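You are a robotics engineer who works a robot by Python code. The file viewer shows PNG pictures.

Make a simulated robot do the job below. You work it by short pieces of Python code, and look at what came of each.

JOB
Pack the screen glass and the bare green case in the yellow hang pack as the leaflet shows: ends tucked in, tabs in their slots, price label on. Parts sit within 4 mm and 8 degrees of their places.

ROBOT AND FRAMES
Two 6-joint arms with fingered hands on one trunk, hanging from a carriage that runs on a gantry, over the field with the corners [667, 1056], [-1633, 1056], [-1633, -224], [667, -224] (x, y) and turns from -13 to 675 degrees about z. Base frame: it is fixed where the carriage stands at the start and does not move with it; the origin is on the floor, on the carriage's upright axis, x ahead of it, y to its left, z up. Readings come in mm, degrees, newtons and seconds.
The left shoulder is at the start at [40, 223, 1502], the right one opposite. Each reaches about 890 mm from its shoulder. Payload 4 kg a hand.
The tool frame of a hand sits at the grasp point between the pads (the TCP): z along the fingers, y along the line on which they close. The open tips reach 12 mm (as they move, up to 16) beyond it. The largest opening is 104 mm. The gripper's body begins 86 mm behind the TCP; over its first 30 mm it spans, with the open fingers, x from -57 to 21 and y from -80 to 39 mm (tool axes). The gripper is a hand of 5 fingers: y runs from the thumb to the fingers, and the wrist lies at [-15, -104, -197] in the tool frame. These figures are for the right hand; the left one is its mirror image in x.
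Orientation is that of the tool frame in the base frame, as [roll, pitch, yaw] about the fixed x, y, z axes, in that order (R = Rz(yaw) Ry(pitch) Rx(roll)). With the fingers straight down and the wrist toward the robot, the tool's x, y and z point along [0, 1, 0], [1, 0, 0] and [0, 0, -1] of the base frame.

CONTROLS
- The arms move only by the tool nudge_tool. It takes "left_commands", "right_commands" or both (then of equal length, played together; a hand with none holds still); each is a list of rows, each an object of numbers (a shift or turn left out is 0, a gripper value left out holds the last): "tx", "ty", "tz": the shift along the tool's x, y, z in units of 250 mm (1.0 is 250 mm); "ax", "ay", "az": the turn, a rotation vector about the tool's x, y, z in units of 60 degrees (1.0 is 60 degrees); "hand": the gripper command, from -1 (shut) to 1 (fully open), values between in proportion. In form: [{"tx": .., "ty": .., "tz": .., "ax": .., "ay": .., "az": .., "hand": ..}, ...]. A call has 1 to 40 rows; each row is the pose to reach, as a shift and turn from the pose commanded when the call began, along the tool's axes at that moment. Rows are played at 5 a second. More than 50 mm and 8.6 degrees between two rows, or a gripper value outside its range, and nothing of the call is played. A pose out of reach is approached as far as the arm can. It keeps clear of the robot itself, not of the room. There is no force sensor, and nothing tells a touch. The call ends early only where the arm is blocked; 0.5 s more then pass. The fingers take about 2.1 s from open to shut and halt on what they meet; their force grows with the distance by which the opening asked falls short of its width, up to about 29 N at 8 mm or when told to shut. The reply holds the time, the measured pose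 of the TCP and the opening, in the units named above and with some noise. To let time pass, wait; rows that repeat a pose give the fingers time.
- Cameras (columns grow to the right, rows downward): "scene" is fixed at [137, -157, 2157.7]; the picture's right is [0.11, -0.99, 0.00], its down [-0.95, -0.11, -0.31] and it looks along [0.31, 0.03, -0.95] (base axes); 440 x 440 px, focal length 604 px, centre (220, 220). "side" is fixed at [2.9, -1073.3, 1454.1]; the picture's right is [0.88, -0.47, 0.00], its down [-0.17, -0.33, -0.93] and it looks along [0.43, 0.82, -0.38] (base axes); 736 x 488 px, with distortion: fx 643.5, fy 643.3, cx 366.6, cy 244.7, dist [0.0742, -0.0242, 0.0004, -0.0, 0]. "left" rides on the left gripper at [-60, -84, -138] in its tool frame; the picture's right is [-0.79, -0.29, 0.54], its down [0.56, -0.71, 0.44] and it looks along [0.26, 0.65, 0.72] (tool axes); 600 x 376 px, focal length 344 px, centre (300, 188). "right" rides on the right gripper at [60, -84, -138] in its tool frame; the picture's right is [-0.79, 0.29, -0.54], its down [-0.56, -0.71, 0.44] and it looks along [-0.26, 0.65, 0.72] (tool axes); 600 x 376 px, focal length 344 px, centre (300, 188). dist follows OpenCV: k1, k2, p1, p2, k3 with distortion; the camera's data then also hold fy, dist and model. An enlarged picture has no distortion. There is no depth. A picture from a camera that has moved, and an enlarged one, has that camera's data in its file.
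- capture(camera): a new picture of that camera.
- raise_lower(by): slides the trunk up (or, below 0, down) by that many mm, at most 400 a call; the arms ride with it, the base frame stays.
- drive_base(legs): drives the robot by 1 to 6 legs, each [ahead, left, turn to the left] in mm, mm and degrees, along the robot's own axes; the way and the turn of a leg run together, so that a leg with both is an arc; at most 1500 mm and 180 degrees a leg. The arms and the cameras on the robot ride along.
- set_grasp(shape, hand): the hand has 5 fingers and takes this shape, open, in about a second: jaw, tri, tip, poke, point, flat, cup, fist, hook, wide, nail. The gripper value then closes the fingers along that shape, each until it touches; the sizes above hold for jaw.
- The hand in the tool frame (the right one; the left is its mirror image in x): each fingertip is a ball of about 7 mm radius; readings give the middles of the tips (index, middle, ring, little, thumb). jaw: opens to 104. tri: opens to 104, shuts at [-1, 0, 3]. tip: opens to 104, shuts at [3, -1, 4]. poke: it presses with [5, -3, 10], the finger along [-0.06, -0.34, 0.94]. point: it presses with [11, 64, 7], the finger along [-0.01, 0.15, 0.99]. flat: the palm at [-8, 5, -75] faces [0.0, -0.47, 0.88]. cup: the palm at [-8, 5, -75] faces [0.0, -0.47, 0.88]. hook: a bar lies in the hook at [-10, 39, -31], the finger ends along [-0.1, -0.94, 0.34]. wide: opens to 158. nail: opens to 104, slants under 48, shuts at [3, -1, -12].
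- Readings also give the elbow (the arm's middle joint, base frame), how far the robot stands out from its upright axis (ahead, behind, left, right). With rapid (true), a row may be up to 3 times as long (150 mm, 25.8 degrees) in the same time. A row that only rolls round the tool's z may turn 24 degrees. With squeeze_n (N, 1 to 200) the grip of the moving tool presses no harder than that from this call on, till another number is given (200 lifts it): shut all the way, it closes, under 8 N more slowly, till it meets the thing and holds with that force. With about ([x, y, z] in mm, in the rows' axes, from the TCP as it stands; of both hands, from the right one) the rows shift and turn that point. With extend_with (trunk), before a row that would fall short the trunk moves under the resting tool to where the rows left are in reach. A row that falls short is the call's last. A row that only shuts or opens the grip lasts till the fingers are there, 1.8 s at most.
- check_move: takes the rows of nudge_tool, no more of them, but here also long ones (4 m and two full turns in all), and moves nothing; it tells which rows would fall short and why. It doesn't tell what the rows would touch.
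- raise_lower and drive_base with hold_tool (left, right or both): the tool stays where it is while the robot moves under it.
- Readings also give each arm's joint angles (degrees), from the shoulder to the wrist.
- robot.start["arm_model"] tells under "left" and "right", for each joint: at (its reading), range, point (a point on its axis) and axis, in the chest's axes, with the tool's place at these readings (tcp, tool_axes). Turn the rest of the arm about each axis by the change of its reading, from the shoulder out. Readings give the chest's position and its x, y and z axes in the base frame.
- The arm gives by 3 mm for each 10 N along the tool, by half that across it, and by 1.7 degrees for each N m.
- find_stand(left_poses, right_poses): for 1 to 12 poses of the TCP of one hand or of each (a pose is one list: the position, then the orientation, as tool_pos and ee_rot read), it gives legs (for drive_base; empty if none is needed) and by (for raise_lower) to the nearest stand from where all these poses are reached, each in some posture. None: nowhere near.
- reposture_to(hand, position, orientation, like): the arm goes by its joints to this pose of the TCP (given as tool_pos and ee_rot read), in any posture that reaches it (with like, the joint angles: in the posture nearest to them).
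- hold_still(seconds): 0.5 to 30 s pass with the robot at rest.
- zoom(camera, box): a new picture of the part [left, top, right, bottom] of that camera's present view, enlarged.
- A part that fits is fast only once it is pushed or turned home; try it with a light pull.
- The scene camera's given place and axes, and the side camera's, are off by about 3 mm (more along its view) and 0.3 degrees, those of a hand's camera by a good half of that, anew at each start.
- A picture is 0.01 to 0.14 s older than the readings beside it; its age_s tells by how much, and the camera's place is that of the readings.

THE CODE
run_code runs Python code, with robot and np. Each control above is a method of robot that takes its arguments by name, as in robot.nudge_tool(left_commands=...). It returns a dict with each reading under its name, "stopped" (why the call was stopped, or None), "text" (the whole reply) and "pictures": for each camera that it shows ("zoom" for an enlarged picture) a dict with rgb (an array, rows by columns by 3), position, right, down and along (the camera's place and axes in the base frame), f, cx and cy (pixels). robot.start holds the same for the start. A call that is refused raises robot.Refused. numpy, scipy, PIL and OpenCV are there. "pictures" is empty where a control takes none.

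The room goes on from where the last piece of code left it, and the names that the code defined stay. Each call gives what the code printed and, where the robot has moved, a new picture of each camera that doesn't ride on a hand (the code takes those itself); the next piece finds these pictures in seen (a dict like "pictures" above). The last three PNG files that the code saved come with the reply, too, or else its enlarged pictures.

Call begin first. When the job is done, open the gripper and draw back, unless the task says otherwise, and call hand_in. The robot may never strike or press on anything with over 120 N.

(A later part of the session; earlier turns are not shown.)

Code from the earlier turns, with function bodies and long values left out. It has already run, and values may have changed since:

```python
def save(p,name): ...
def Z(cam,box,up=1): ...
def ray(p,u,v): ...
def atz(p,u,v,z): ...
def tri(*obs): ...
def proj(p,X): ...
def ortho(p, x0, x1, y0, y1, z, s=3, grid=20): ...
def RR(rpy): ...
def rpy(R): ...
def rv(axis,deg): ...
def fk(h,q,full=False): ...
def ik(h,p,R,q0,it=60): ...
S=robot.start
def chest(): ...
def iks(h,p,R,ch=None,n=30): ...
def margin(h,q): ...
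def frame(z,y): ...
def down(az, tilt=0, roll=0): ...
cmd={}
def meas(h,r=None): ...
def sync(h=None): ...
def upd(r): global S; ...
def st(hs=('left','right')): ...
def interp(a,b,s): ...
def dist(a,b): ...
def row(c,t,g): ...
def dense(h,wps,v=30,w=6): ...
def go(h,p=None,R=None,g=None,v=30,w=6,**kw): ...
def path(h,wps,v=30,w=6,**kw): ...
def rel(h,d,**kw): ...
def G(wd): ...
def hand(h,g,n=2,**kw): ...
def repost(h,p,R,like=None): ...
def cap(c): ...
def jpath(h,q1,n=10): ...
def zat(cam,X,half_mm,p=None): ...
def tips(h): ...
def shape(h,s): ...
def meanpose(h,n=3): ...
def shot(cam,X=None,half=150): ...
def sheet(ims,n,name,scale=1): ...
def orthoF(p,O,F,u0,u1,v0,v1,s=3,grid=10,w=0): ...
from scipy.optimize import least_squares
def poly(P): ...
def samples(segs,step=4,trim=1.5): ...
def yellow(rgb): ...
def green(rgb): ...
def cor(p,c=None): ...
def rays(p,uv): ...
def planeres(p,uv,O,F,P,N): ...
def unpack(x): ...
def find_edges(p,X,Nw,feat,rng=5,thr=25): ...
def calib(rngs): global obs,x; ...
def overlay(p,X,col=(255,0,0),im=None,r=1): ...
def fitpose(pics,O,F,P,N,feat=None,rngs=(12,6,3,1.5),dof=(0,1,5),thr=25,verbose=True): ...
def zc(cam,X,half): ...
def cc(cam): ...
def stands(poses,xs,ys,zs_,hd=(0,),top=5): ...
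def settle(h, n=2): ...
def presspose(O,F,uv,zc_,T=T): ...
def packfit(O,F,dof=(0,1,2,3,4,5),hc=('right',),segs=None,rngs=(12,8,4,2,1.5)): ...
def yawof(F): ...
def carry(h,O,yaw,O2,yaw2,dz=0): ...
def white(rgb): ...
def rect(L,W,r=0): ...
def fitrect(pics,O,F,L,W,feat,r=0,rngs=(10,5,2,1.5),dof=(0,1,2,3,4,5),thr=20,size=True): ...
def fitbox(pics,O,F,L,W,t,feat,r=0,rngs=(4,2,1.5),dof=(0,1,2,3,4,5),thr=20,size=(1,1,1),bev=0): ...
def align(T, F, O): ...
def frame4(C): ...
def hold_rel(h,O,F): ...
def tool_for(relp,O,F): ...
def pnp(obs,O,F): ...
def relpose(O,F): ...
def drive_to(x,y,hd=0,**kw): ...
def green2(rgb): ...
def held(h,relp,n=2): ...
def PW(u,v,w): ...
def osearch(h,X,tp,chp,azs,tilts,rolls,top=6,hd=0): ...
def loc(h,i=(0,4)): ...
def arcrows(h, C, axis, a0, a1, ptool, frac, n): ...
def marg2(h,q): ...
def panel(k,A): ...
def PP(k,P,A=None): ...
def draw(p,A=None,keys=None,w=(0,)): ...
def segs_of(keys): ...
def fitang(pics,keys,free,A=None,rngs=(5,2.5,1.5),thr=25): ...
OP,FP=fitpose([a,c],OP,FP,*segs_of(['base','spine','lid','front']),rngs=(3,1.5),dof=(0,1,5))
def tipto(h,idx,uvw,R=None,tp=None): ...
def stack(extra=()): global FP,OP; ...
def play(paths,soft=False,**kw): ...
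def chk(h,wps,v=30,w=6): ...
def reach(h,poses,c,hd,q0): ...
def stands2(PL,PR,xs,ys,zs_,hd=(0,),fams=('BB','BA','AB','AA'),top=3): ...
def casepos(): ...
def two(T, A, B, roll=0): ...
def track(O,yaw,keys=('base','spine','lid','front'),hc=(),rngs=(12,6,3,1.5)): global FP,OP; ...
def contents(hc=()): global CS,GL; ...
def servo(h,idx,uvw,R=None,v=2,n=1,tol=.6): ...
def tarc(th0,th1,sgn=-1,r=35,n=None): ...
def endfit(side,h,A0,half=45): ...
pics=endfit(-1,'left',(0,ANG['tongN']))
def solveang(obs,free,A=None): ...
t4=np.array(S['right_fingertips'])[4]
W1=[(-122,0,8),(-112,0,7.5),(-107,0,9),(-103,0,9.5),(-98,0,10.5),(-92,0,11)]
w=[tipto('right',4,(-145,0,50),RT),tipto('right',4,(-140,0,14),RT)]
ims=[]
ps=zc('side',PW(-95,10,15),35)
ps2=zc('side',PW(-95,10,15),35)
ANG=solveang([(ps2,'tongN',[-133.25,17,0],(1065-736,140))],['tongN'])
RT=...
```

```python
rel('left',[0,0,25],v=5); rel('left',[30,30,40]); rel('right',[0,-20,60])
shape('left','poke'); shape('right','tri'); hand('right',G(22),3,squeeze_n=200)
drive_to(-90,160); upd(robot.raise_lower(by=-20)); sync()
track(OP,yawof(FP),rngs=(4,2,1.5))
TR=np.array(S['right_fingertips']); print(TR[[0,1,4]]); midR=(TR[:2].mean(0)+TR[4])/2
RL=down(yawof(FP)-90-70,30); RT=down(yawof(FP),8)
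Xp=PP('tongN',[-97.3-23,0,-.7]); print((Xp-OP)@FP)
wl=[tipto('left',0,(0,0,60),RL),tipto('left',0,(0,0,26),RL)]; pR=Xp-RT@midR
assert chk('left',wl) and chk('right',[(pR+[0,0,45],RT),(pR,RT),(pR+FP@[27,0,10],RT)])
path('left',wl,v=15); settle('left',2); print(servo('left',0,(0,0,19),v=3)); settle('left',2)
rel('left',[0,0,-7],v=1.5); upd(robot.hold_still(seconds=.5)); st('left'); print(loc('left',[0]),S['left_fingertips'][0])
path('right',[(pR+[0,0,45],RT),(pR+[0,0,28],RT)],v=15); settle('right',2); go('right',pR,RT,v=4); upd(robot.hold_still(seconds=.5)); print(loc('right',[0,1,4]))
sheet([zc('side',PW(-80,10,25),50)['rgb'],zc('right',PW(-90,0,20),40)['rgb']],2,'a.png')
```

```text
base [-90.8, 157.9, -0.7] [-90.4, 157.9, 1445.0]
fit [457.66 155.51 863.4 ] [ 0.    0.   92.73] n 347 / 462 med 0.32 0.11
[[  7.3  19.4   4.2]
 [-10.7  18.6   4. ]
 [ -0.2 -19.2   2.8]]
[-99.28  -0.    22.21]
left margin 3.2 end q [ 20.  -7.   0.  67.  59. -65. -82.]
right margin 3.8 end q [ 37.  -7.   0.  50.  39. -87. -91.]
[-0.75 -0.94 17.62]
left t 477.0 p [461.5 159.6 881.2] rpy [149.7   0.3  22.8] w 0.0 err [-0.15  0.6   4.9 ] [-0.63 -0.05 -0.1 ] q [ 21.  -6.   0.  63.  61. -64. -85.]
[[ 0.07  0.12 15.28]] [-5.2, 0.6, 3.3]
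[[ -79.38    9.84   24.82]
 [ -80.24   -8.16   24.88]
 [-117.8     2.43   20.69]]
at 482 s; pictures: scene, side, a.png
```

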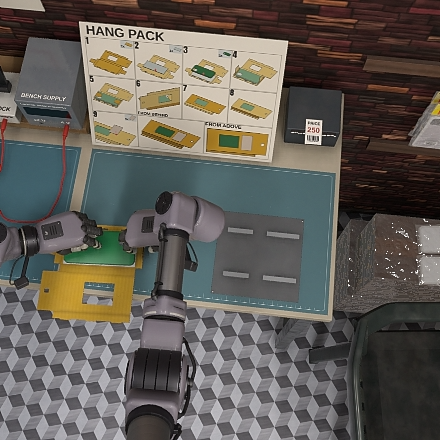

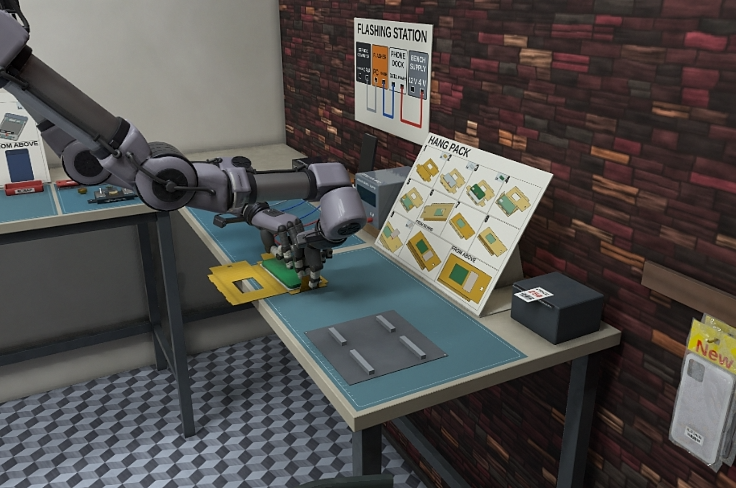

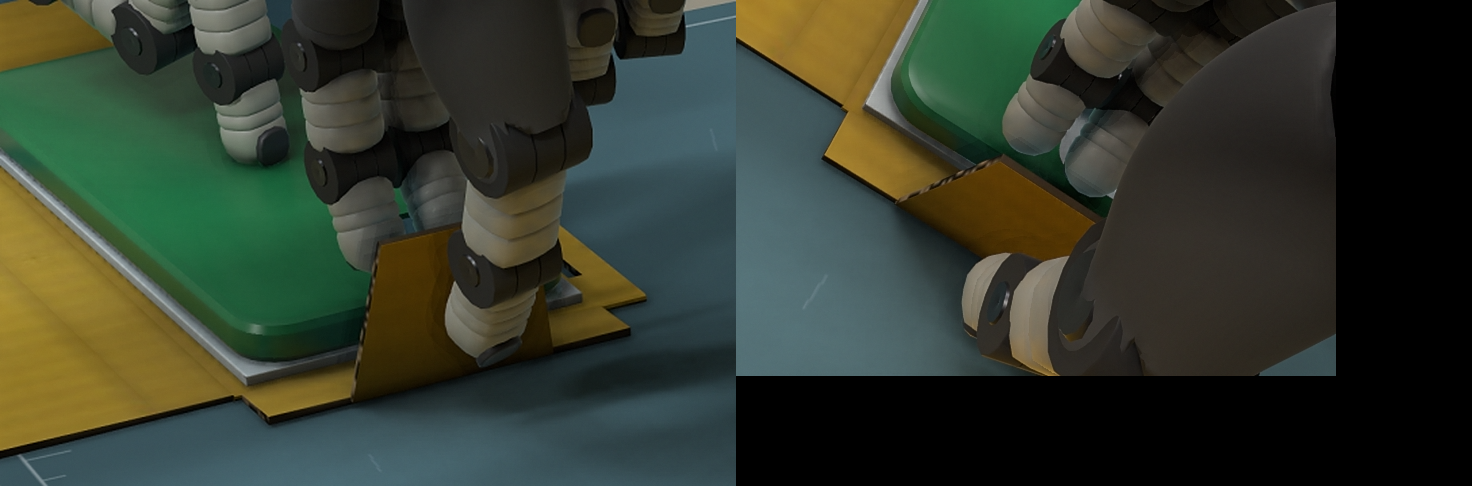

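```python
hand('right',-1,3,squeeze_n=15); print(S['right_grip_width'],loc('right',[0,1,4]),np.array(S['right_fingertips'])[[0,1,4]].tolist())
ims=[zc('side',PW(-85,10,20),40)['rgb']]
def pinchpt(side,phi,ab,r=23):
    ph,a=np.radians([phi,ab]); return np.array([side*(83.6+13.7*np.cos(ph)+r*np.cos(a)),0,-.7+13.7*np.sin(ph)+r*np.sin(a)])
pc0=cmd['right'][0].copy(); x0=pinchpt(-1,0,85)
rows=[(pc0+FP@(pinchpt(-1,f,85+.5*f)-x0),RT,None) for f in np.linspace(0,50,11)[1:]]
play({'right':rows}); upd(robot.hold_still(seconds=.5)); st(); print(S['right_grip_width'],loc('right',[0,1,4]),loc('left',[0]))
ims.append(zc('side',PW(-85,10,20),40)['rgb']); sheet(ims,2,'a.png')
```

```text
0.0 [[ -94.57    9.16   23.6 ]
 [ -94.45   -6.94   23.42]
 [-105.62    2.27   22.38]] [[6.4, 3.9, 3.1], [-9.7, 4.0, 3.3], [-0.5, -7.2, 2.7]]
left t 486.9 p [463.5 157.3 882.4] rpy [149.6   0.1  22.9] w 0.0 err [ 1.85 -1.7   6.1 ] [-0.64 -0.27  0.  ] q [ 21.  -6.   0.  63.  61. -63. -85.]
right t 486.9 p [460.8  69.2 898.7] rpy [ 171.8    0.  -177.4] w 0.0 err [ 0.05 -1.46  0.46] [ 0.2   0.01 -0.13] q [ 37.  -6.   0.  50.  40. -88. -92.]
0.0 [[-82.04   7.36  32.79]
 [-80.24  -9.35  31.94]
 [-93.     0.28  31.61]] [[ 3.1  -0.53 14.84]]
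at 487 s; pictures: scene, side, a.png
```

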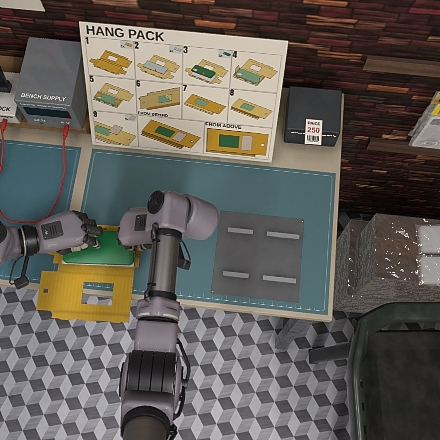

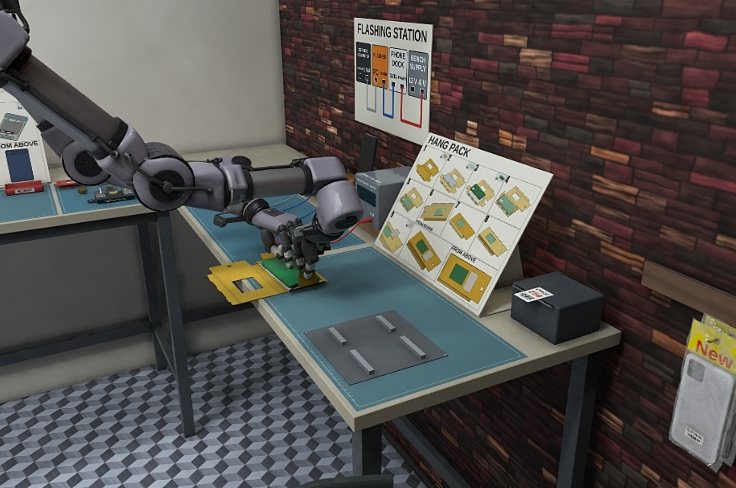

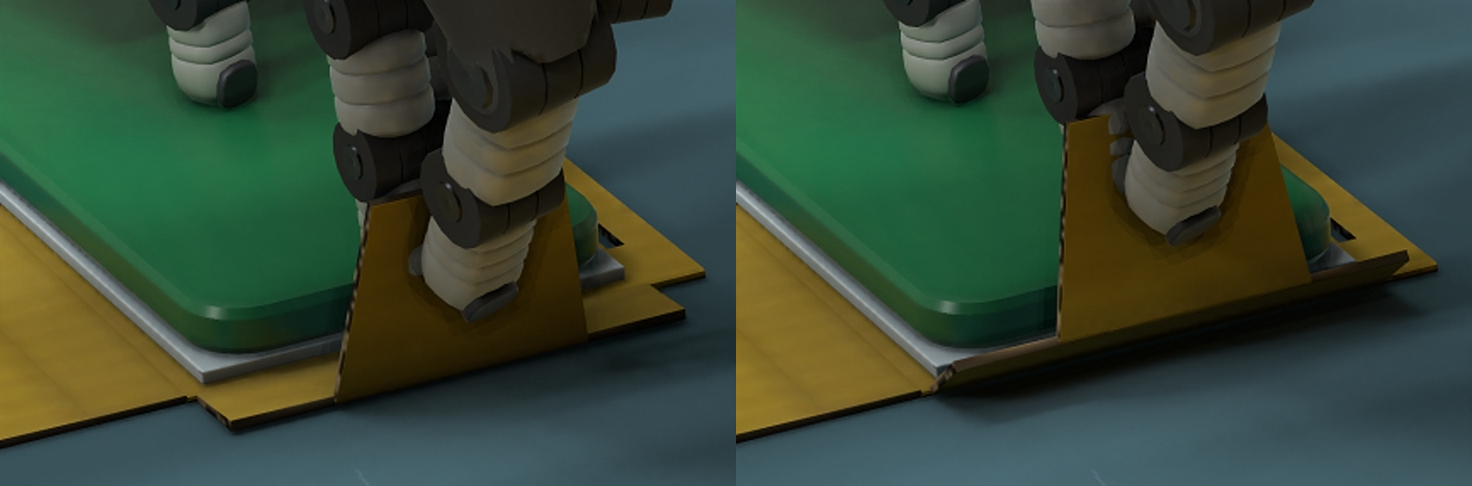

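```python
rows=[(pc0+FP@(pinchpt(-1,f,110+(f-50)*.42)-x0+[1,0,.8]),RT,None) for f in np.linspace(50,88,9)[1:]]
play({'right':rows}); upd(robot.hold_still(seconds=.5)); st(); print(S['right_grip_width'],loc('right',[0,1,4]),loc('left',[0]))
pa=zc('side',PW(-85,10,20),40)
# open while drawing back, so the fingers don't come nearer the left hand
play({'right':[(cmd['right'][0]+FP@[-3*k,0,0],RT,G(6*k)) for k in range(1,7)]},squeeze_n=200); hand('right',G(40),2)
rel('right',[0,0,35],v=6); rel('right',[0,-50,0]); upd(robot.hold_still(seconds=.5))
pb=zc('side',PW(-85,10,20),40); track(OP,yawof(FP),rngs=(4,2,1.5)); contents()
sheet([pa['rgb'],pb['rgb']],2,'a.png')
```

```text
left t 489.4 p [463.9 157.2 882.7] rpy [149.6   0.1  22.9] w 0.0 err [ 2.25 -1.8   6.4 ] [-0.64 -0.27  0.  ] q [ 21.  -6.   0.  63.  61. -63. -85.]
right t 489.4 p [460.   86.4 902.3] rpy [ 172.1    0.1 -177.2] w 0.0 err [-0.04  0.79  3.06] [-0.1  -0.1   0.07] q [ 36.  -8.   0.  51.  39. -88. -91.]
0.0 [[-64.86   7.35  36.35]
 [-63.    -9.35  35.53]
 [-76.1    1.24  35.92]] [[ 3.3   0.47 14.69]]
fit [457.62 159.24 863.4 ] [ 0.    0.   93.25] n 289 / 462 med 0.27 0.07
case [-1.55  0.77] 1.22 glass [-1.2   1.34] 0.62
at 495 s; pictures: scene, side, a.png
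```

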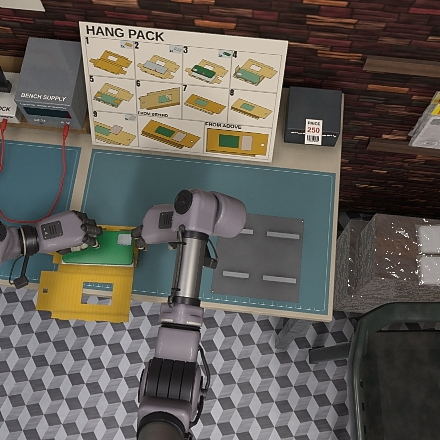

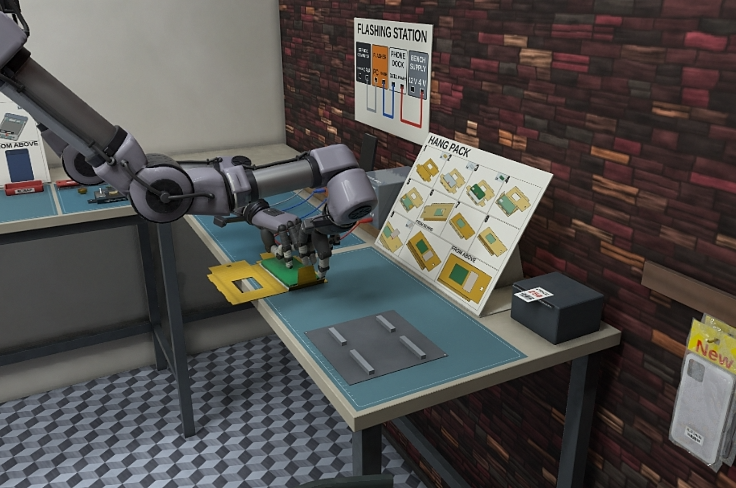

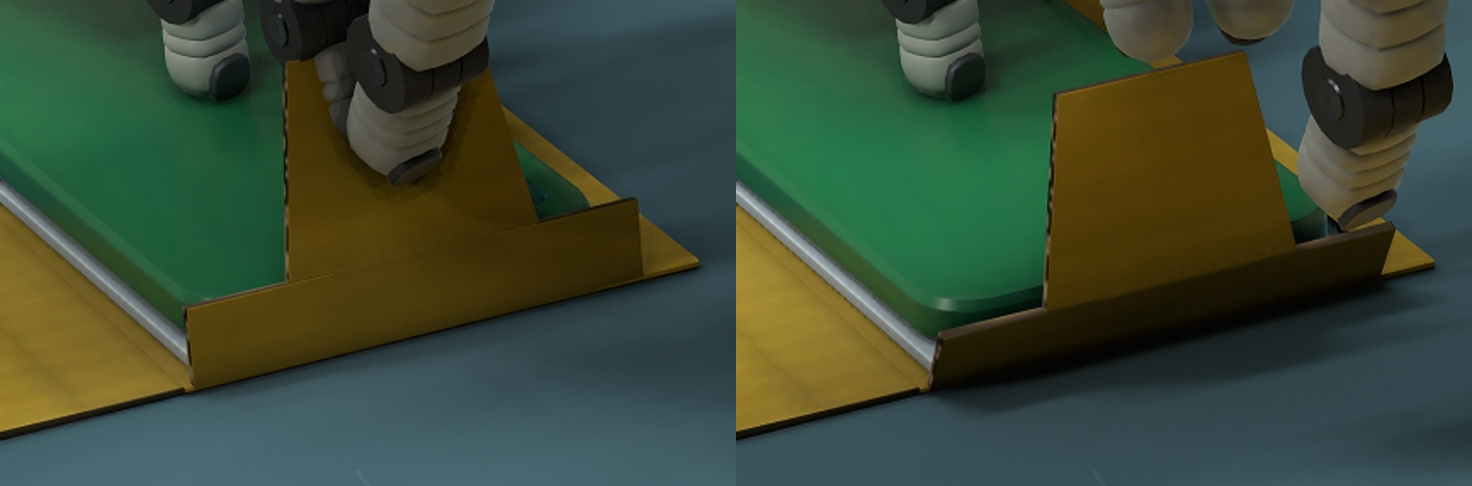

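```python
solveang([(pa,'wallN',[-97.3,41.4,-1.4],(189,309)),(pa,'wallN',[-97.3,-41.4,-1.4],(637,201)),(pa,'tongN',[-133.25,17,-1.4],(288,62))],['wallN','tongN'],dict(ANG,wallN=95,tongN=15))
ANG=solveang([(pb,'wallN',[-97.3,41.4,-1.4],(942-736,340)),(pb,'wallN',[-97.3,-41.4,-1.4],(1394-736,230)),(pb,'tongN',[-133.25,17,-1.4],(1058-736,95)),(pb,'tongN',[-133.25,-17,-1.4],(1245-736,54))],['wallN','tongN'],dict(ANG,wallN=60,tongN=50))
```

```text
{'wallN': 99.2, 'tongN': 7.5} px [-2.7  0.8  0.9  1.2 -0.4  1.6]
{'wallN': 62.6, 'tongN': 36.2} px [ 2.4 -0.9  3.3  0.1  0.6 -0.8  1.  -2.3]
at 495 s; pictures: none, as the robot has not moved
```

```python
rel('left',[0,0,12],v=2); rel('left',[0,0,20],v=8); rel('left',[0,140,40]); rel('right',[0,-10,30])
shape('right','poke'); hand('right',1,2,squeeze_n=200); shape('left','nail'); hand('left',G(54),3,squeeze_n=5)
track(OP,yawof(FP),keys=('base','spine','lid','front','wallP','tongP'),rngs=(4,2,1.5)); contents()
print(S['right_fingertips'],np.array(S['left_fingertips'])[[0,4]])
RH=down(yawof(FP)-90+66,24); RT=down(yawof(FP)-90-85,16)
wr=[tipto('right',0,(3,0,85),RH),tipto('right',0,(3,0,26),RH)]; wl=[tipto('left',4,(146,0,70),RT),tipto('left',4,(146,0,16),RT)]
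assert chk('right',wr) and chk('left',wl+[tipto('left',4,(144,0,5),RT),tipto('left',4,(95,0,42),RT)])
path('right',wr,v=15); settle('right',2); print(servo('right',0,(3,0,19),v=3)); settle('right',2)
rel('right',[0,0,-7.5],v=1.5); upd(robot.hold_still(seconds=.5)); st('right'); print(loc('right',[0]))
path('left',wl,v=15); settle('left',2); print(servo('left',4,(144,0,9),v=3)); settle('left',2); print(loc('left')); rel('left',[0,0,-5],v=1.5); upd(robot.hold_still(seconds=.5)); print(loc('left')); st('left')
sheet([zc('side',PW(-20,0,25),80)['rgb'],zc('left',PW(135,0,5),30)['rgb']],2,'a.png')
```

```text
fit [457.79 159.29 863.4 ] [ 0.    0.   93.21] n 425 / 542 med 0.29 0.11
case [3.16 3.07] 1.43 glass [-1.11  1.43] 0.59
[[5.3, -1.5, 1.3], [-10.1, -3.4, -47.7], [-25.7, -6.4, -55.2], [-41.9, -9.4, -61.5], [5.4, -3.6, -40.9]] [[ -8.5  33.4  -8.6]
 [  0.6 -33.9  -9.7]]
right margin -1.9 end q [ 24. -11.   0.  63.  49. -67. -80.]
Traceback (most recent call last):
  File "code85", line 8, in <module>
    assert chk('right',wr) and chk('left',wl+[tipto('left',4,(144,0,5),RT),tipto('left',4,(95,0,42),RT)])
           ^^^^^^^^^^^^^^^^^^^^^^^^^^^^^^^^^^^^^^^^^^^^^^^^^^^^^^^^^^^^^^^^^^^^^^^^^^^^^^^^^^^^^^^^^^^^^^
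AssertionError
at 506 s; pictures: scene, side, 747_zoom.png, 748_zoom.png, 749_zoom.png
```

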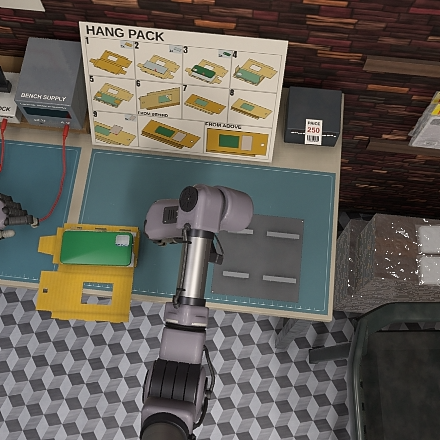

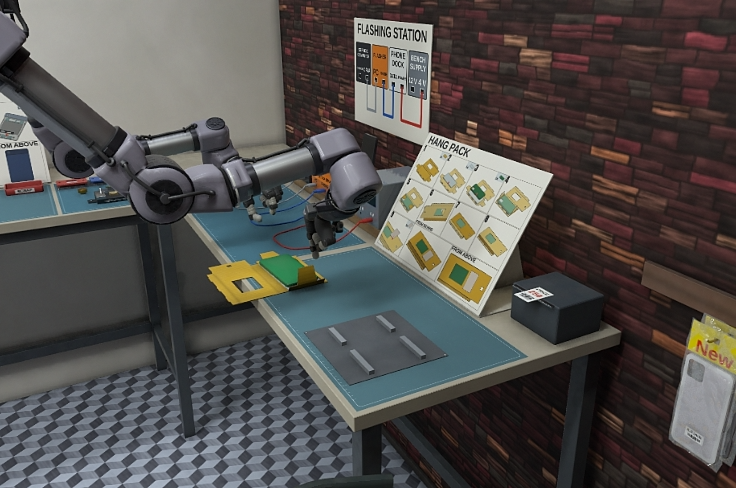

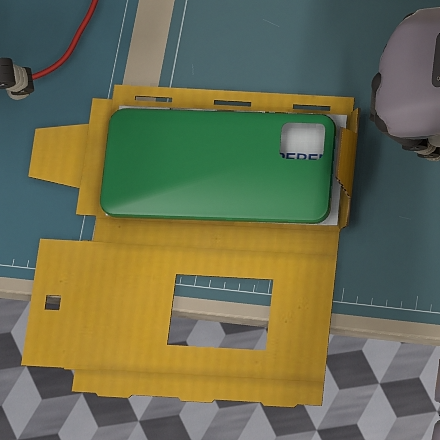

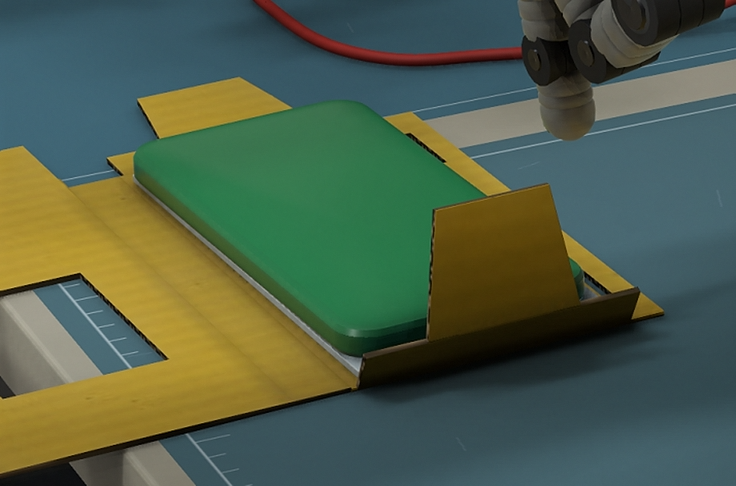

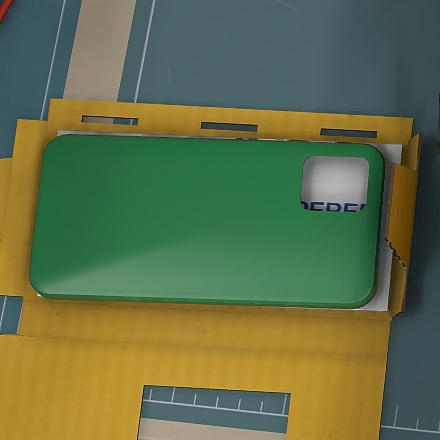

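```python
drive_to(-90,190)
assert chk('right',wr) and chk('left',wl+[tipto('left',4,(144,0,5),RT),tipto('left',4,(95,0,42),RT)])
path('right',wr,v=15); settle('right',2); print(servo('right',0,(3,3,19),v=3)); settle('right',2)
rel('right',[0,0,-3.5],v=1.5); rel('right',FP@[-3.5,-3,0],v=1); contents()
rel('right',[0,0,-4],v=1.5); upd(robot.hold_still(seconds=.5)); st('right'); print(loc('right',[0]))
path('left',wl,v=15); settle('left',2); print(servo('left',4,(144,0,9),v=3)); settle('left',2); print(loc('left')); rel('left',[0,0,-5],v=1.5); upd(robot.hold_still(seconds=.5)); print(loc('left')); st('left')
track(OP,yawof(FP),rngs=(4,2,1.5)); contents()
sheet([zc('side',PW(-20,0,25),80)['rgb'],zc('left',PW(135,0,5),30)['rgb']],2,'a.png')
```

```text
base [-88.7, 187.6, -0.9] [-90.2, 190.6, 1425.2]
right margin 2.3 end q [ 23.  -7.   0.  65.  53. -69. -80.]
left margin 3.1 end q [ 28.  -8.   0.  64.  45. -81. -81.]
[ 3.58  3.45 19.01]
case [ 3.51 -0.13] 1.54 glass [-1.08  1.13] 0.79
right t 518.4 p [462.9 156.7 881.6] rpy [155.8  -0.2 159.3] w 0.0 err [ 0.21 -1.77  4.85] [ 0.32 -0.01 -0.1 ] q [ 24.  -6.   0.  62.  55. -68. -82.]
[[-0.34 -1.04 15.14]]
[146.17  -0.26   8.52]
[[ 80.91   2.52  26.92]
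 [146.6    0.12   8.44]]
[[ 80.08   1.97  23.22]
 [145.76  -0.33   4.74]]
left t 527.6 p [455.5 269.8 869.2] rpy [164.1   0.    8.2] w 53.9 err [ 0.65 -0.8   1.3 ] [ 0.01 -0.05 -0.  ] q [ 29.  -2.   0.  55.  52. -79. -88.]
fit [457.82 158.97 863.4 ] [ 0.    0.   93.13] n 281 / 462 med 0.24 0.14
case [ 2.73 -1.31] 1.47 glass [0.1  0.65] 0.91
at 528 s; pictures: scene, side, a.png
```

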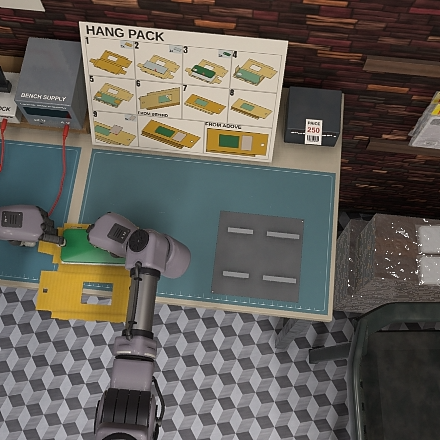

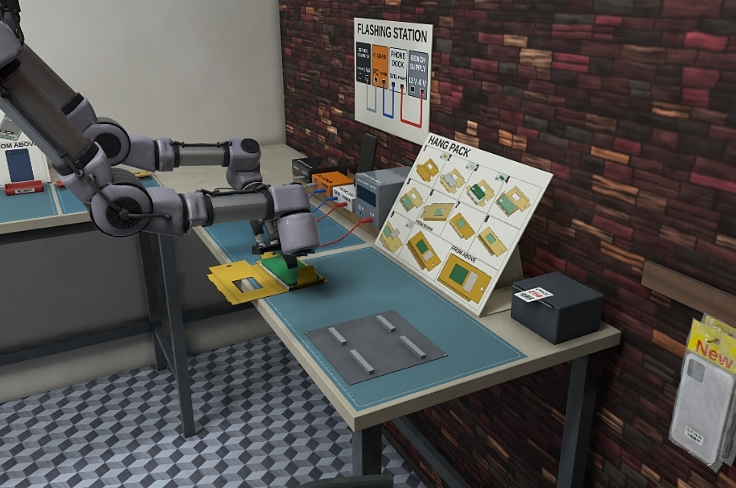

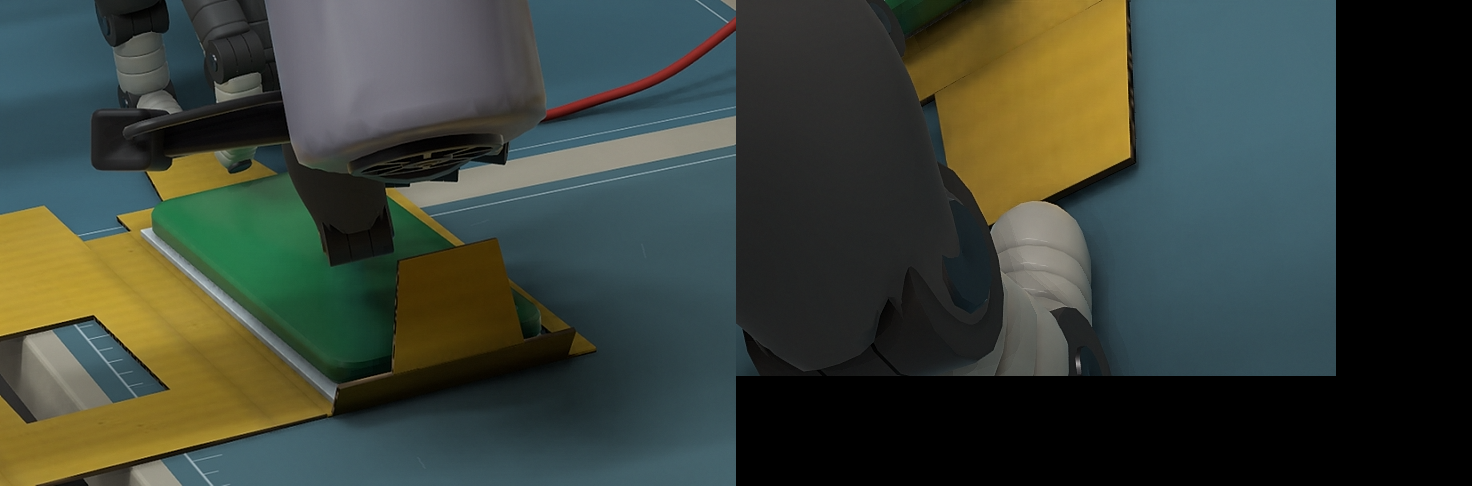

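```python
rel('left',FP@[-11.3,0,0],v=1.5); upd(robot.hold_still(seconds=.5)); print(loc('left',[4]),S['left_fingertips'][4])
pc0=cmd['left'][0].copy(); RT=cmd['left'][1]
def tarcL(th0,th1,r=35):
    n=max(1,int(abs(th1-th0)/3))
    return [(pc0+FP@[-r*(1-np.cos(np.radians(t)))-min(t,20)/20*1.0,0,r*np.sin(np.radians(t))+min(t,5)/5*.8],RT,None) for t in np.linspace(th0,th1,n+1)[1:]]
play({'left':tarcL(0,42)}); print(loc('left',[4]),S['left_fingertips'][4])
sheet([zc('left',PW(120,0,15),35)['rgb'],zc('side',PW(110,0,15),35)['rgb']],2,'a.png')
```

```text
[[139.83  -0.48   5.35]] [0.3, -36.3, -8.9]
[[130.02   0.84  29.02]] [-0.4, -35.3, -8.8]
at 533 s; pictures: scene, side, a.png
```

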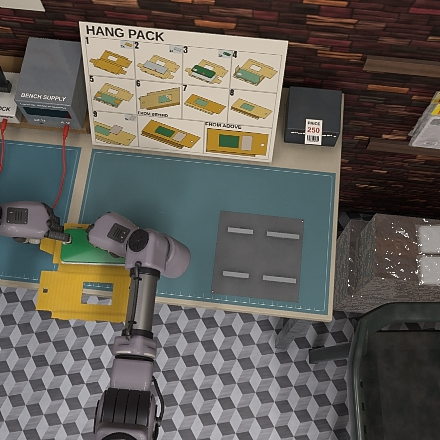

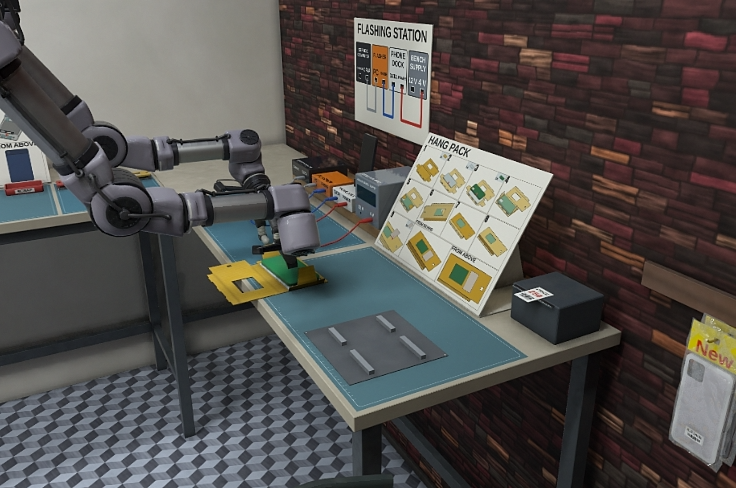

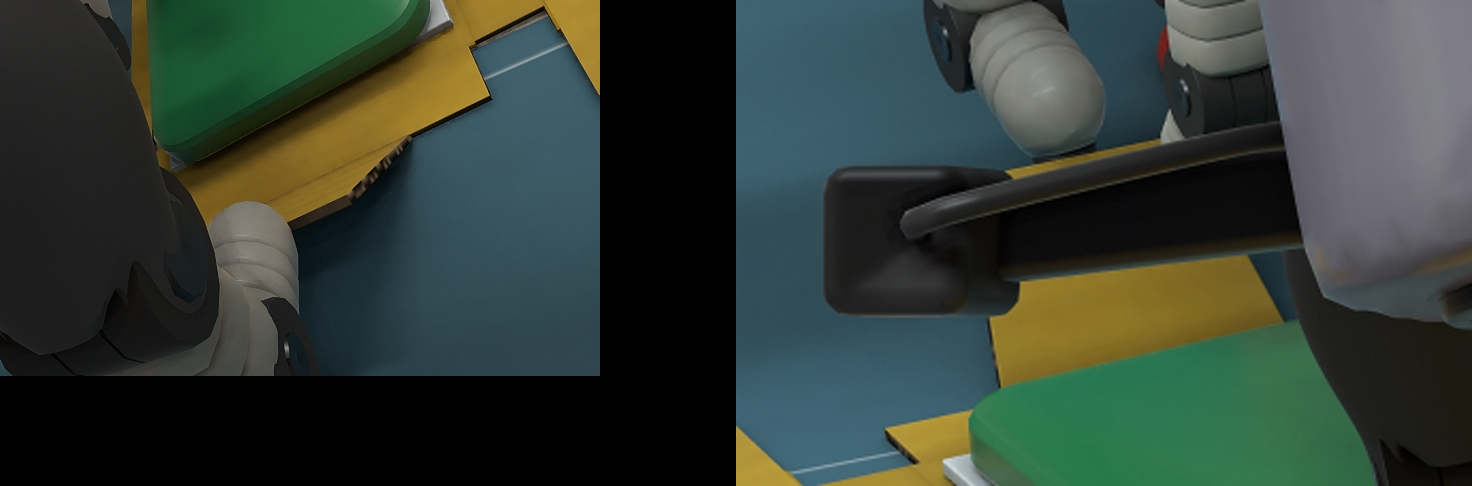

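```python
play({'left':tarcL(42,82)}); print(loc('left',[0,4]),S['left_fingertips'][4])
a=zc('left',PW(105,0,15),40)
rel('left',FP@[35,0,-2],v=4); rel('left',FP@[10,0,40],v=10)
shape('left','tri'); hand('left',G(26),3,squeeze_n=200)
track(OP,yawof(FP),rngs=(4,2,1.5)); contents(); print(loc('right',[0]))
b=zc('left',PW(110,0,15),40); c=zc('side',PW(110,0,15),35)
sheet([a['rgb'],draw(b,dict(ANG,tongP=45),keys=['wallP','tongP'])],2,'a.png')
```

```text
[[ 39.07   2.55  59.35]
 [105.65   0.28  40.69]] [-0.4, -35.3, -8.8]
fit [457.91 158.85 863.4 ] [ 0.    0.   93.18] n 277 / 462 med 0.22 0.14
case [ 3.76 -1.5 ] 1.41 glass [-3.37  0.49] 0.89
[[ 2.73 -1.99 14.13]]
at 544 s; pictures: scene, side, a.png
```

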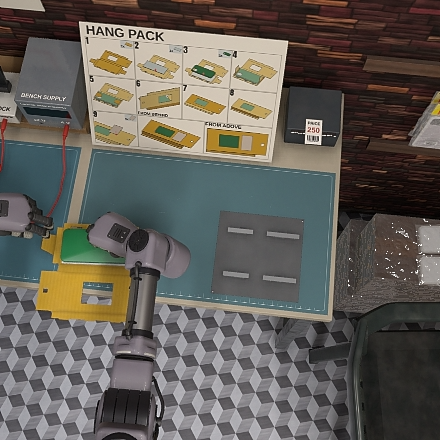

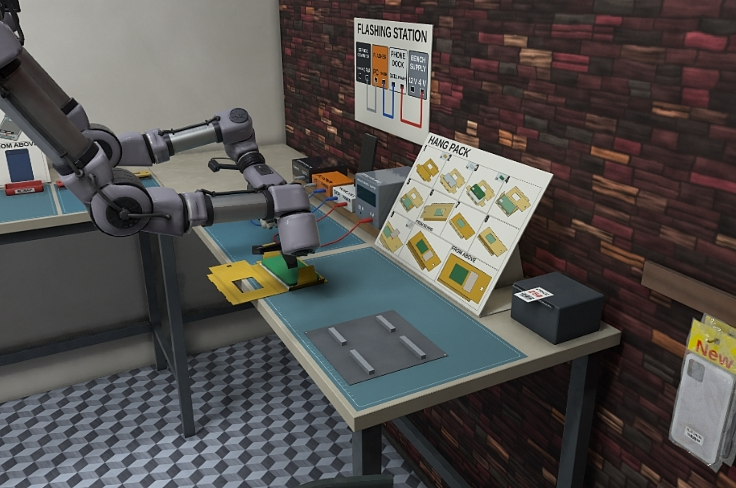

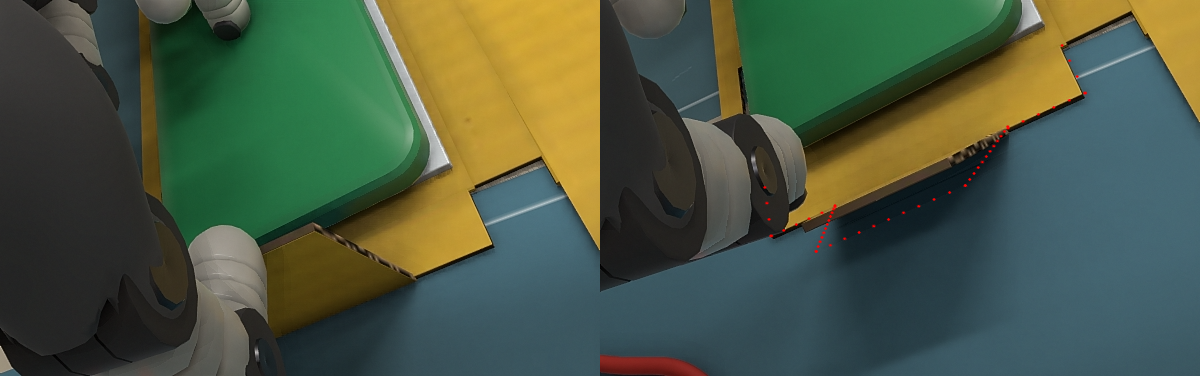

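```python
solveang([(a,'tongP',[133.25,17,0],(315,223))],['tongP'],dict(ANG,tongP=85))
ANG=solveang([(b,'tongP',[133.25,17,0],(948-600,158))],['tongP'],dict(ANG,tongP=55))
TR=np.array(S['left_fingertips']); midR=(TR[:2].mean(0)+TR[4])/2
RT=down(yawof(FP)-180,8)
pA=PW(110,0,22)-RT@midR; pB=PW(*pinchpt(1,0,85))-RT@midR
assert chk('left',[(pA+[0,0,45],RT),(pA,RT),(pB,RT),(pB+FP@[-27,0,10],RT)])
path('left',[(pA+[0,0,45],RT),(pA+[0,0,25],RT)],v=15); settle('left',2); go('left',pA,RT,v=4); go('left',pB,RT,v=3); print(loc('left',[0,1,4]))
hand('left',-1,3,squeeze_n=15); print(S['left_grip_width'],loc('left',[0,1,4]))
pc0=cmd['left'][0].copy(); x0=pinchpt(1,0,85)
rows=[(pc0+FP@(pinchpt(1,f,85+.5*f)-x0),RT,None) for f in np.linspace(0,50,11)[1:]]
play({'left':rows}); upd(robot.hold_still(seconds=.5)); st(); print(loc('left',[0,1,4]),loc('right',[0]))
sheet([zc('left',PW(90,0,15),45)['rgb'],cc('right')['rgb']],2,'a.png')
```

```text
{'tongP': 83.1} px [ 1.9 -0.6]
{'tongP': 54.3} px [ 2.2 -1.1]
left margin 1.2 end q [ 30. -10.   0.  61.  36. -85. -83.]
[[ 80.53   6.21  22.29]
 [ 79.89 -10.09  21.98]
 [121.26  -0.37  17.48]]
0.2 [[ 95.53   6.42  19.74]
 [ 95.02 -10.77  21.16]
 [107.    -0.57  20.87]]
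left t 553.5 p [451.2 245.2 896.5] rpy [172.2  -0.1   3.2] w 0.2 err [-1.03  1.77 -1.71] [ 0.21 -0.09  0.02] q [ 30.  -8.   0.  62.  37. -85. -83.]
right t 553.5 p [463.7 156.6 880.6] rpy [155.9  -0.2 159.3] w 0.0 err [ 1.01 -1.87  3.85] [ 0.22  0.02 -0.1 ] q [ 24.  -6.   0.  62.  55. -68. -82.]
[[81.65  8.7  29.43]
 [81.13 -8.5  30.84]
 [93.11  1.7  30.59]] [[ 3.2  -1.31 14.74]]
at 553 s; pictures: scene, side, a.png
```

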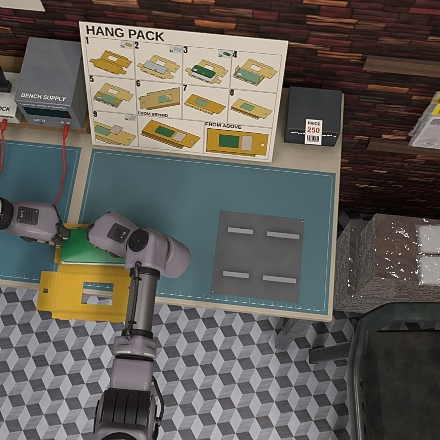

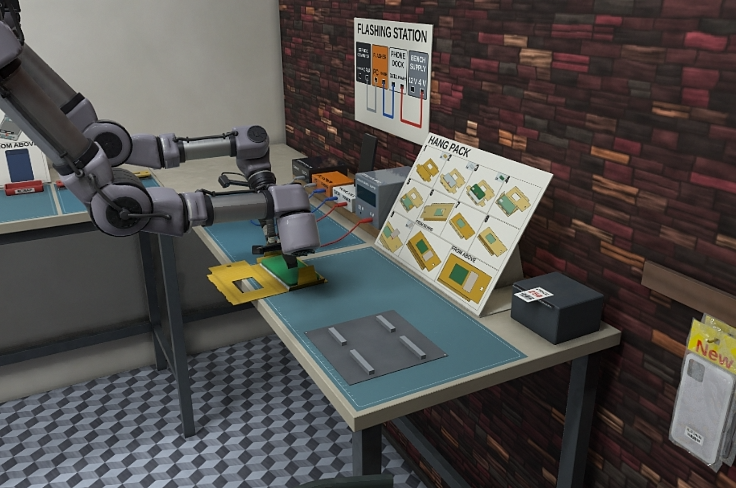

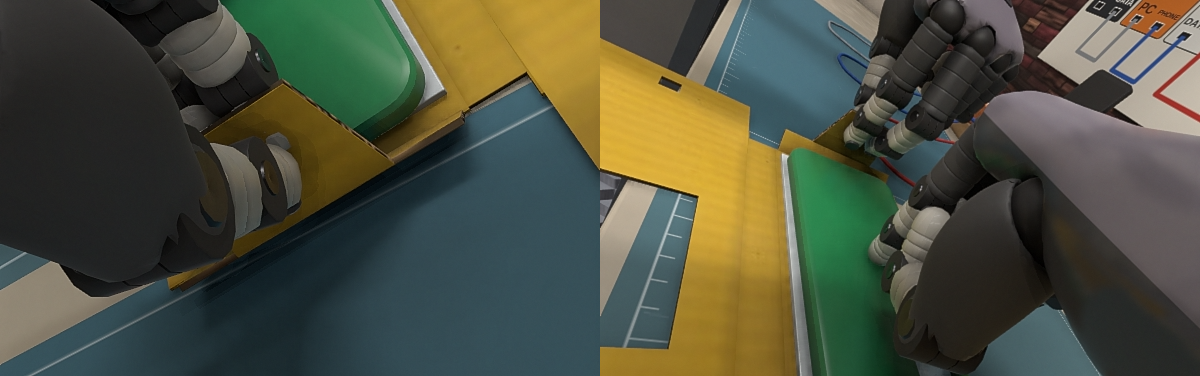

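```python
rows=[(pc0+FP@(pinchpt(1,f,110+(f-50)*.42)-x0+[-1,0,.8]),RT,None) for f in np.linspace(50,85,9)[1:]]
play({'left':rows}); upd(robot.hold_still(seconds=2)); st('left'); print(loc('left',[0,1,4]))
pa=zc('left',PW(85,0,15),45)
play({'left':[(cmd['left'][0]+FP@[3.3*k,0,0],RT,G(6*k)) for k in range(1,7)]},squeeze_n=200); hand('left',G(40),2)
rel('left',[0,0,38],v=6); rel('left',[0,60,10])
rel('right',[0,0,10],v=2); rel('right',[0,0,45],v=8); rel('right',[0,-150,30]); upd(robot.hold_still(seconds=.5))
track(OP,yawof(FP),rngs=(6,3,1.5)); contents()
pb=zc('side',PW(0,0,20),70); pc=zc('left',PW(90,0,15),45)
sheet([pa['rgb'],pc['rgb'],pb['rgb']],3,'a.png',.85)
```

```text
left t 557.4 p [452.3 233.  898.7] rpy [172.3  -0.1   3.2] w 0.2 err [-0.7   3.39 -0.76] [ 0.31 -0.08  0.02] q [ 30. -10.   0.  62.  36. -85. -83.]
[[69.41  8.28 31.62]
 [68.89 -8.92 33.03]
 [80.87  1.28 32.8 ]]
fit [457.78 158.93 863.4 ] [ 0.    0.   93.54] n 357 / 462 med 0.28 0.09
case [ 2.99 -0.85] 1.38 glass [-0.63  0.61] 0.62
at 568 s; pictures: scene, side, a.png
```

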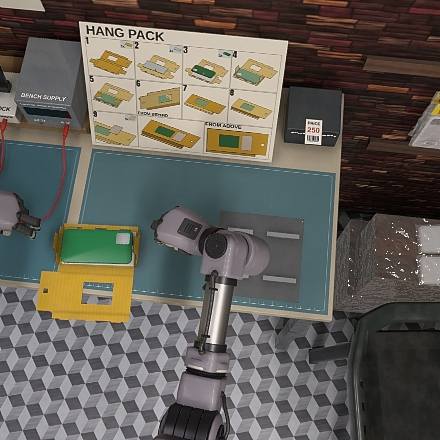

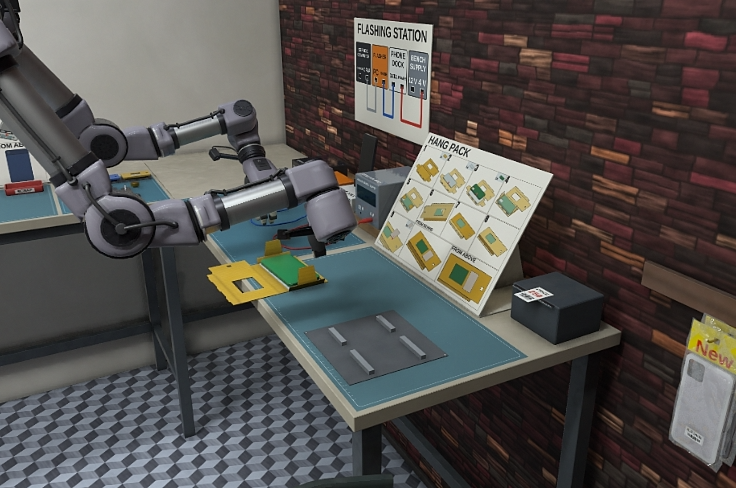

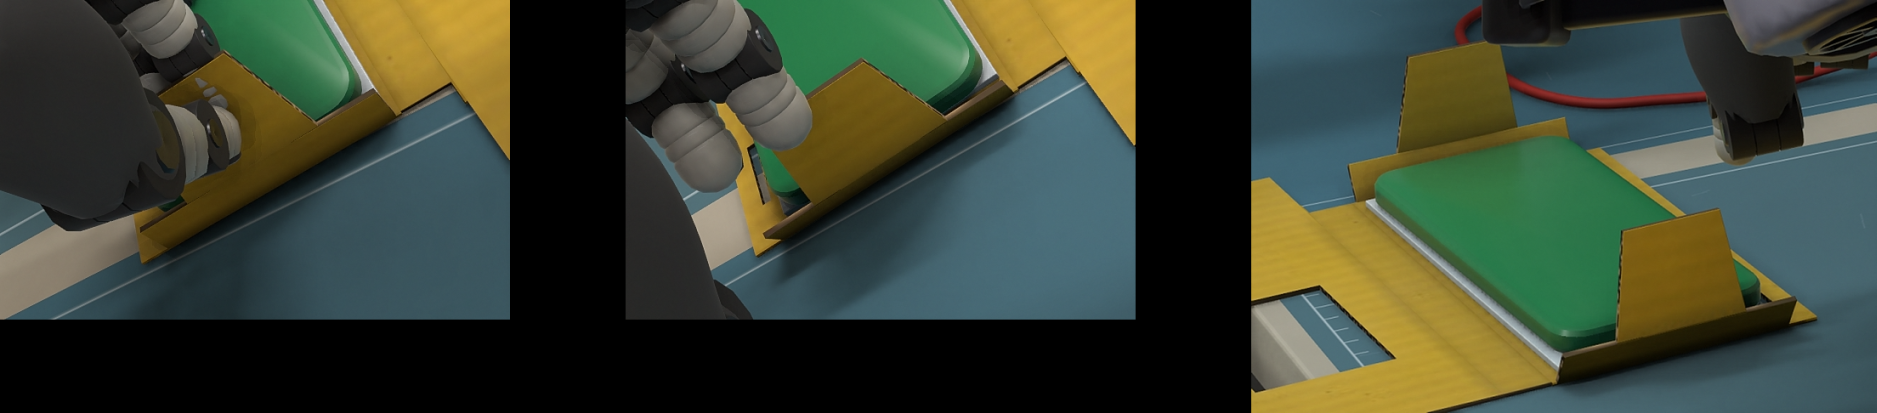

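```python
s=.85
solveang([(pa,'wallP',[97.3,41.4,0],(372/s,88/s)),(pa,'tongP',[133.25,17,0],(223/s,52/s))],['wallP','tongP'],dict(ANG,wallP=90,tongP=15))
ANG=solveang([(pc,'wallP',[97.3,41.4,0],(1003/s-736,77/s)),(pc,'tongP',[133.25,17,0],(864/s-736,59/s)),(pb,'wallP',[97.3,41.4,0],(1350/s-1472,166/s)),(pb,'tongP',[133.25,17,0],(1409/s-1472,57/s))],['wallP','tongP'],dict(ANG,wallP=60,tongP=45))
ANG=solveang([(pb,'wallN',[-97.3,41.4,-1.4],(1564/s-1472,360/s)),(pb,'tongN',[-133.25,17,-1.4],(1624/s-1472,232/s))],['wallN','tongN'])
RPL=down(yawof(FP)-90-72,25); RPR=down(yawof(FP)-90+72,25)
stands2([(PW(110,0,35),RPL),(PW(52,0,22),RPL)],[(PW(-110,0,35),RPR),(PW(-52,0,22),RPR)],(-130,-90,-50),(140,160,180),(1425,),fams=('BB',),top=3)
```

```text
{'wallP': 99.2, 'tongP': 3.8} px [10.1 -6.2  9.9 -2.2]
{'wallP': 72.5, 'tongP': 17.0} px [ 3.1 -2.   4.4 -3.2 -0.7 -2.6 -0.3 -2.5]
{'wallN': 60.7, 'tongN': 39.0} px [ 2.5 -1.2  0.  -0. ]
BB (7.8, -130, 160, 1425, 0, [29, -3, 54, 59, -66, -85], [39, -2, 37, 63, -70, -95])
BB (7.2, -90, 160, 1425, 0, [20, -4, 69, 57, -69, -80], [26, -3, 59, 60, -74, -87])
BB (7.1, -130, 140, 1425, 0, [29, -1, 54, 61, -67, -85], [39, -4, 37, 62, -68, -95])
at 568 s; pictures: none, as the robot has not moved
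```

```python
shape('left','poke'); hand('left',1,2,squeeze_n=200)
drive_to(-110,160)
RPL=down(yawof(FP)-90-72,28); RPR=down(yawof(FP)-90+72,28)
TP={h:np.array(S[h+'_fingertips'])[0] for h in ('left','right')}; RP=dict(left=RPL,right=RPR); SG=dict(left=1,right=-1)
def both(wps,v=3,du=dict(left=0,right=0)):
    d={h:dense(h,[(PW(SG[h]*(u+du[h]),0,w)-RP[h]@TP[h],RP[h]) for u,w in wps],v,5) for h in SG}
    n=max(len(x) for x in d.values())
    for h in d: d[h]+=[d[h][-1]]*(n-len(d[h]))
    play(d)
def rep(): 
    upd(robot.hold_still(seconds=.5)); print('L',loc('left',[0])[0],S['left_fingertips'][0],'R',loc('right',[0])[0],S['right_fingertips'][0])
for h in SG: assert chk(h,[(PW(SG[h]*u,0,w)-RP[h]@TP[h],RP[h]) for u,w in [(135,90),(115,40),(57,19),(100,10)]])
both([(135,90),(115,50)],v=15); settle('left',2); settle('right',2)
both([(105,39),(96,39),(83,41),(70.6,38),(61,30),(58,19)],v=2.5); rep()
pa=zc('side',PW(0,0,20),75); pl=zc('left',PW(80,0,15),40); pr=zc('right',PW(-80,0,15),40)
sheet([pa['rgb'],pl['rgb'],pr['rgb']],3,'a.png',.85)
```

```text
base [-107.7, 158.7, -0.8] [-109.2, 160.8, 1424.8]
left margin 10.1 end q [ 25.   4.   0.  58.  69. -69. -88.]
right margin 9.9 end q [  42.    3.    0.   28.   72.  -72. -104.]
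L [59.13 -0.71 16.05] [-4.7, -1.7, 3.8] R [-57.45  -1.21  21.92] [5.9, -0.2, 2.6]
at 583 s; pictures: scene, side, a.png
```

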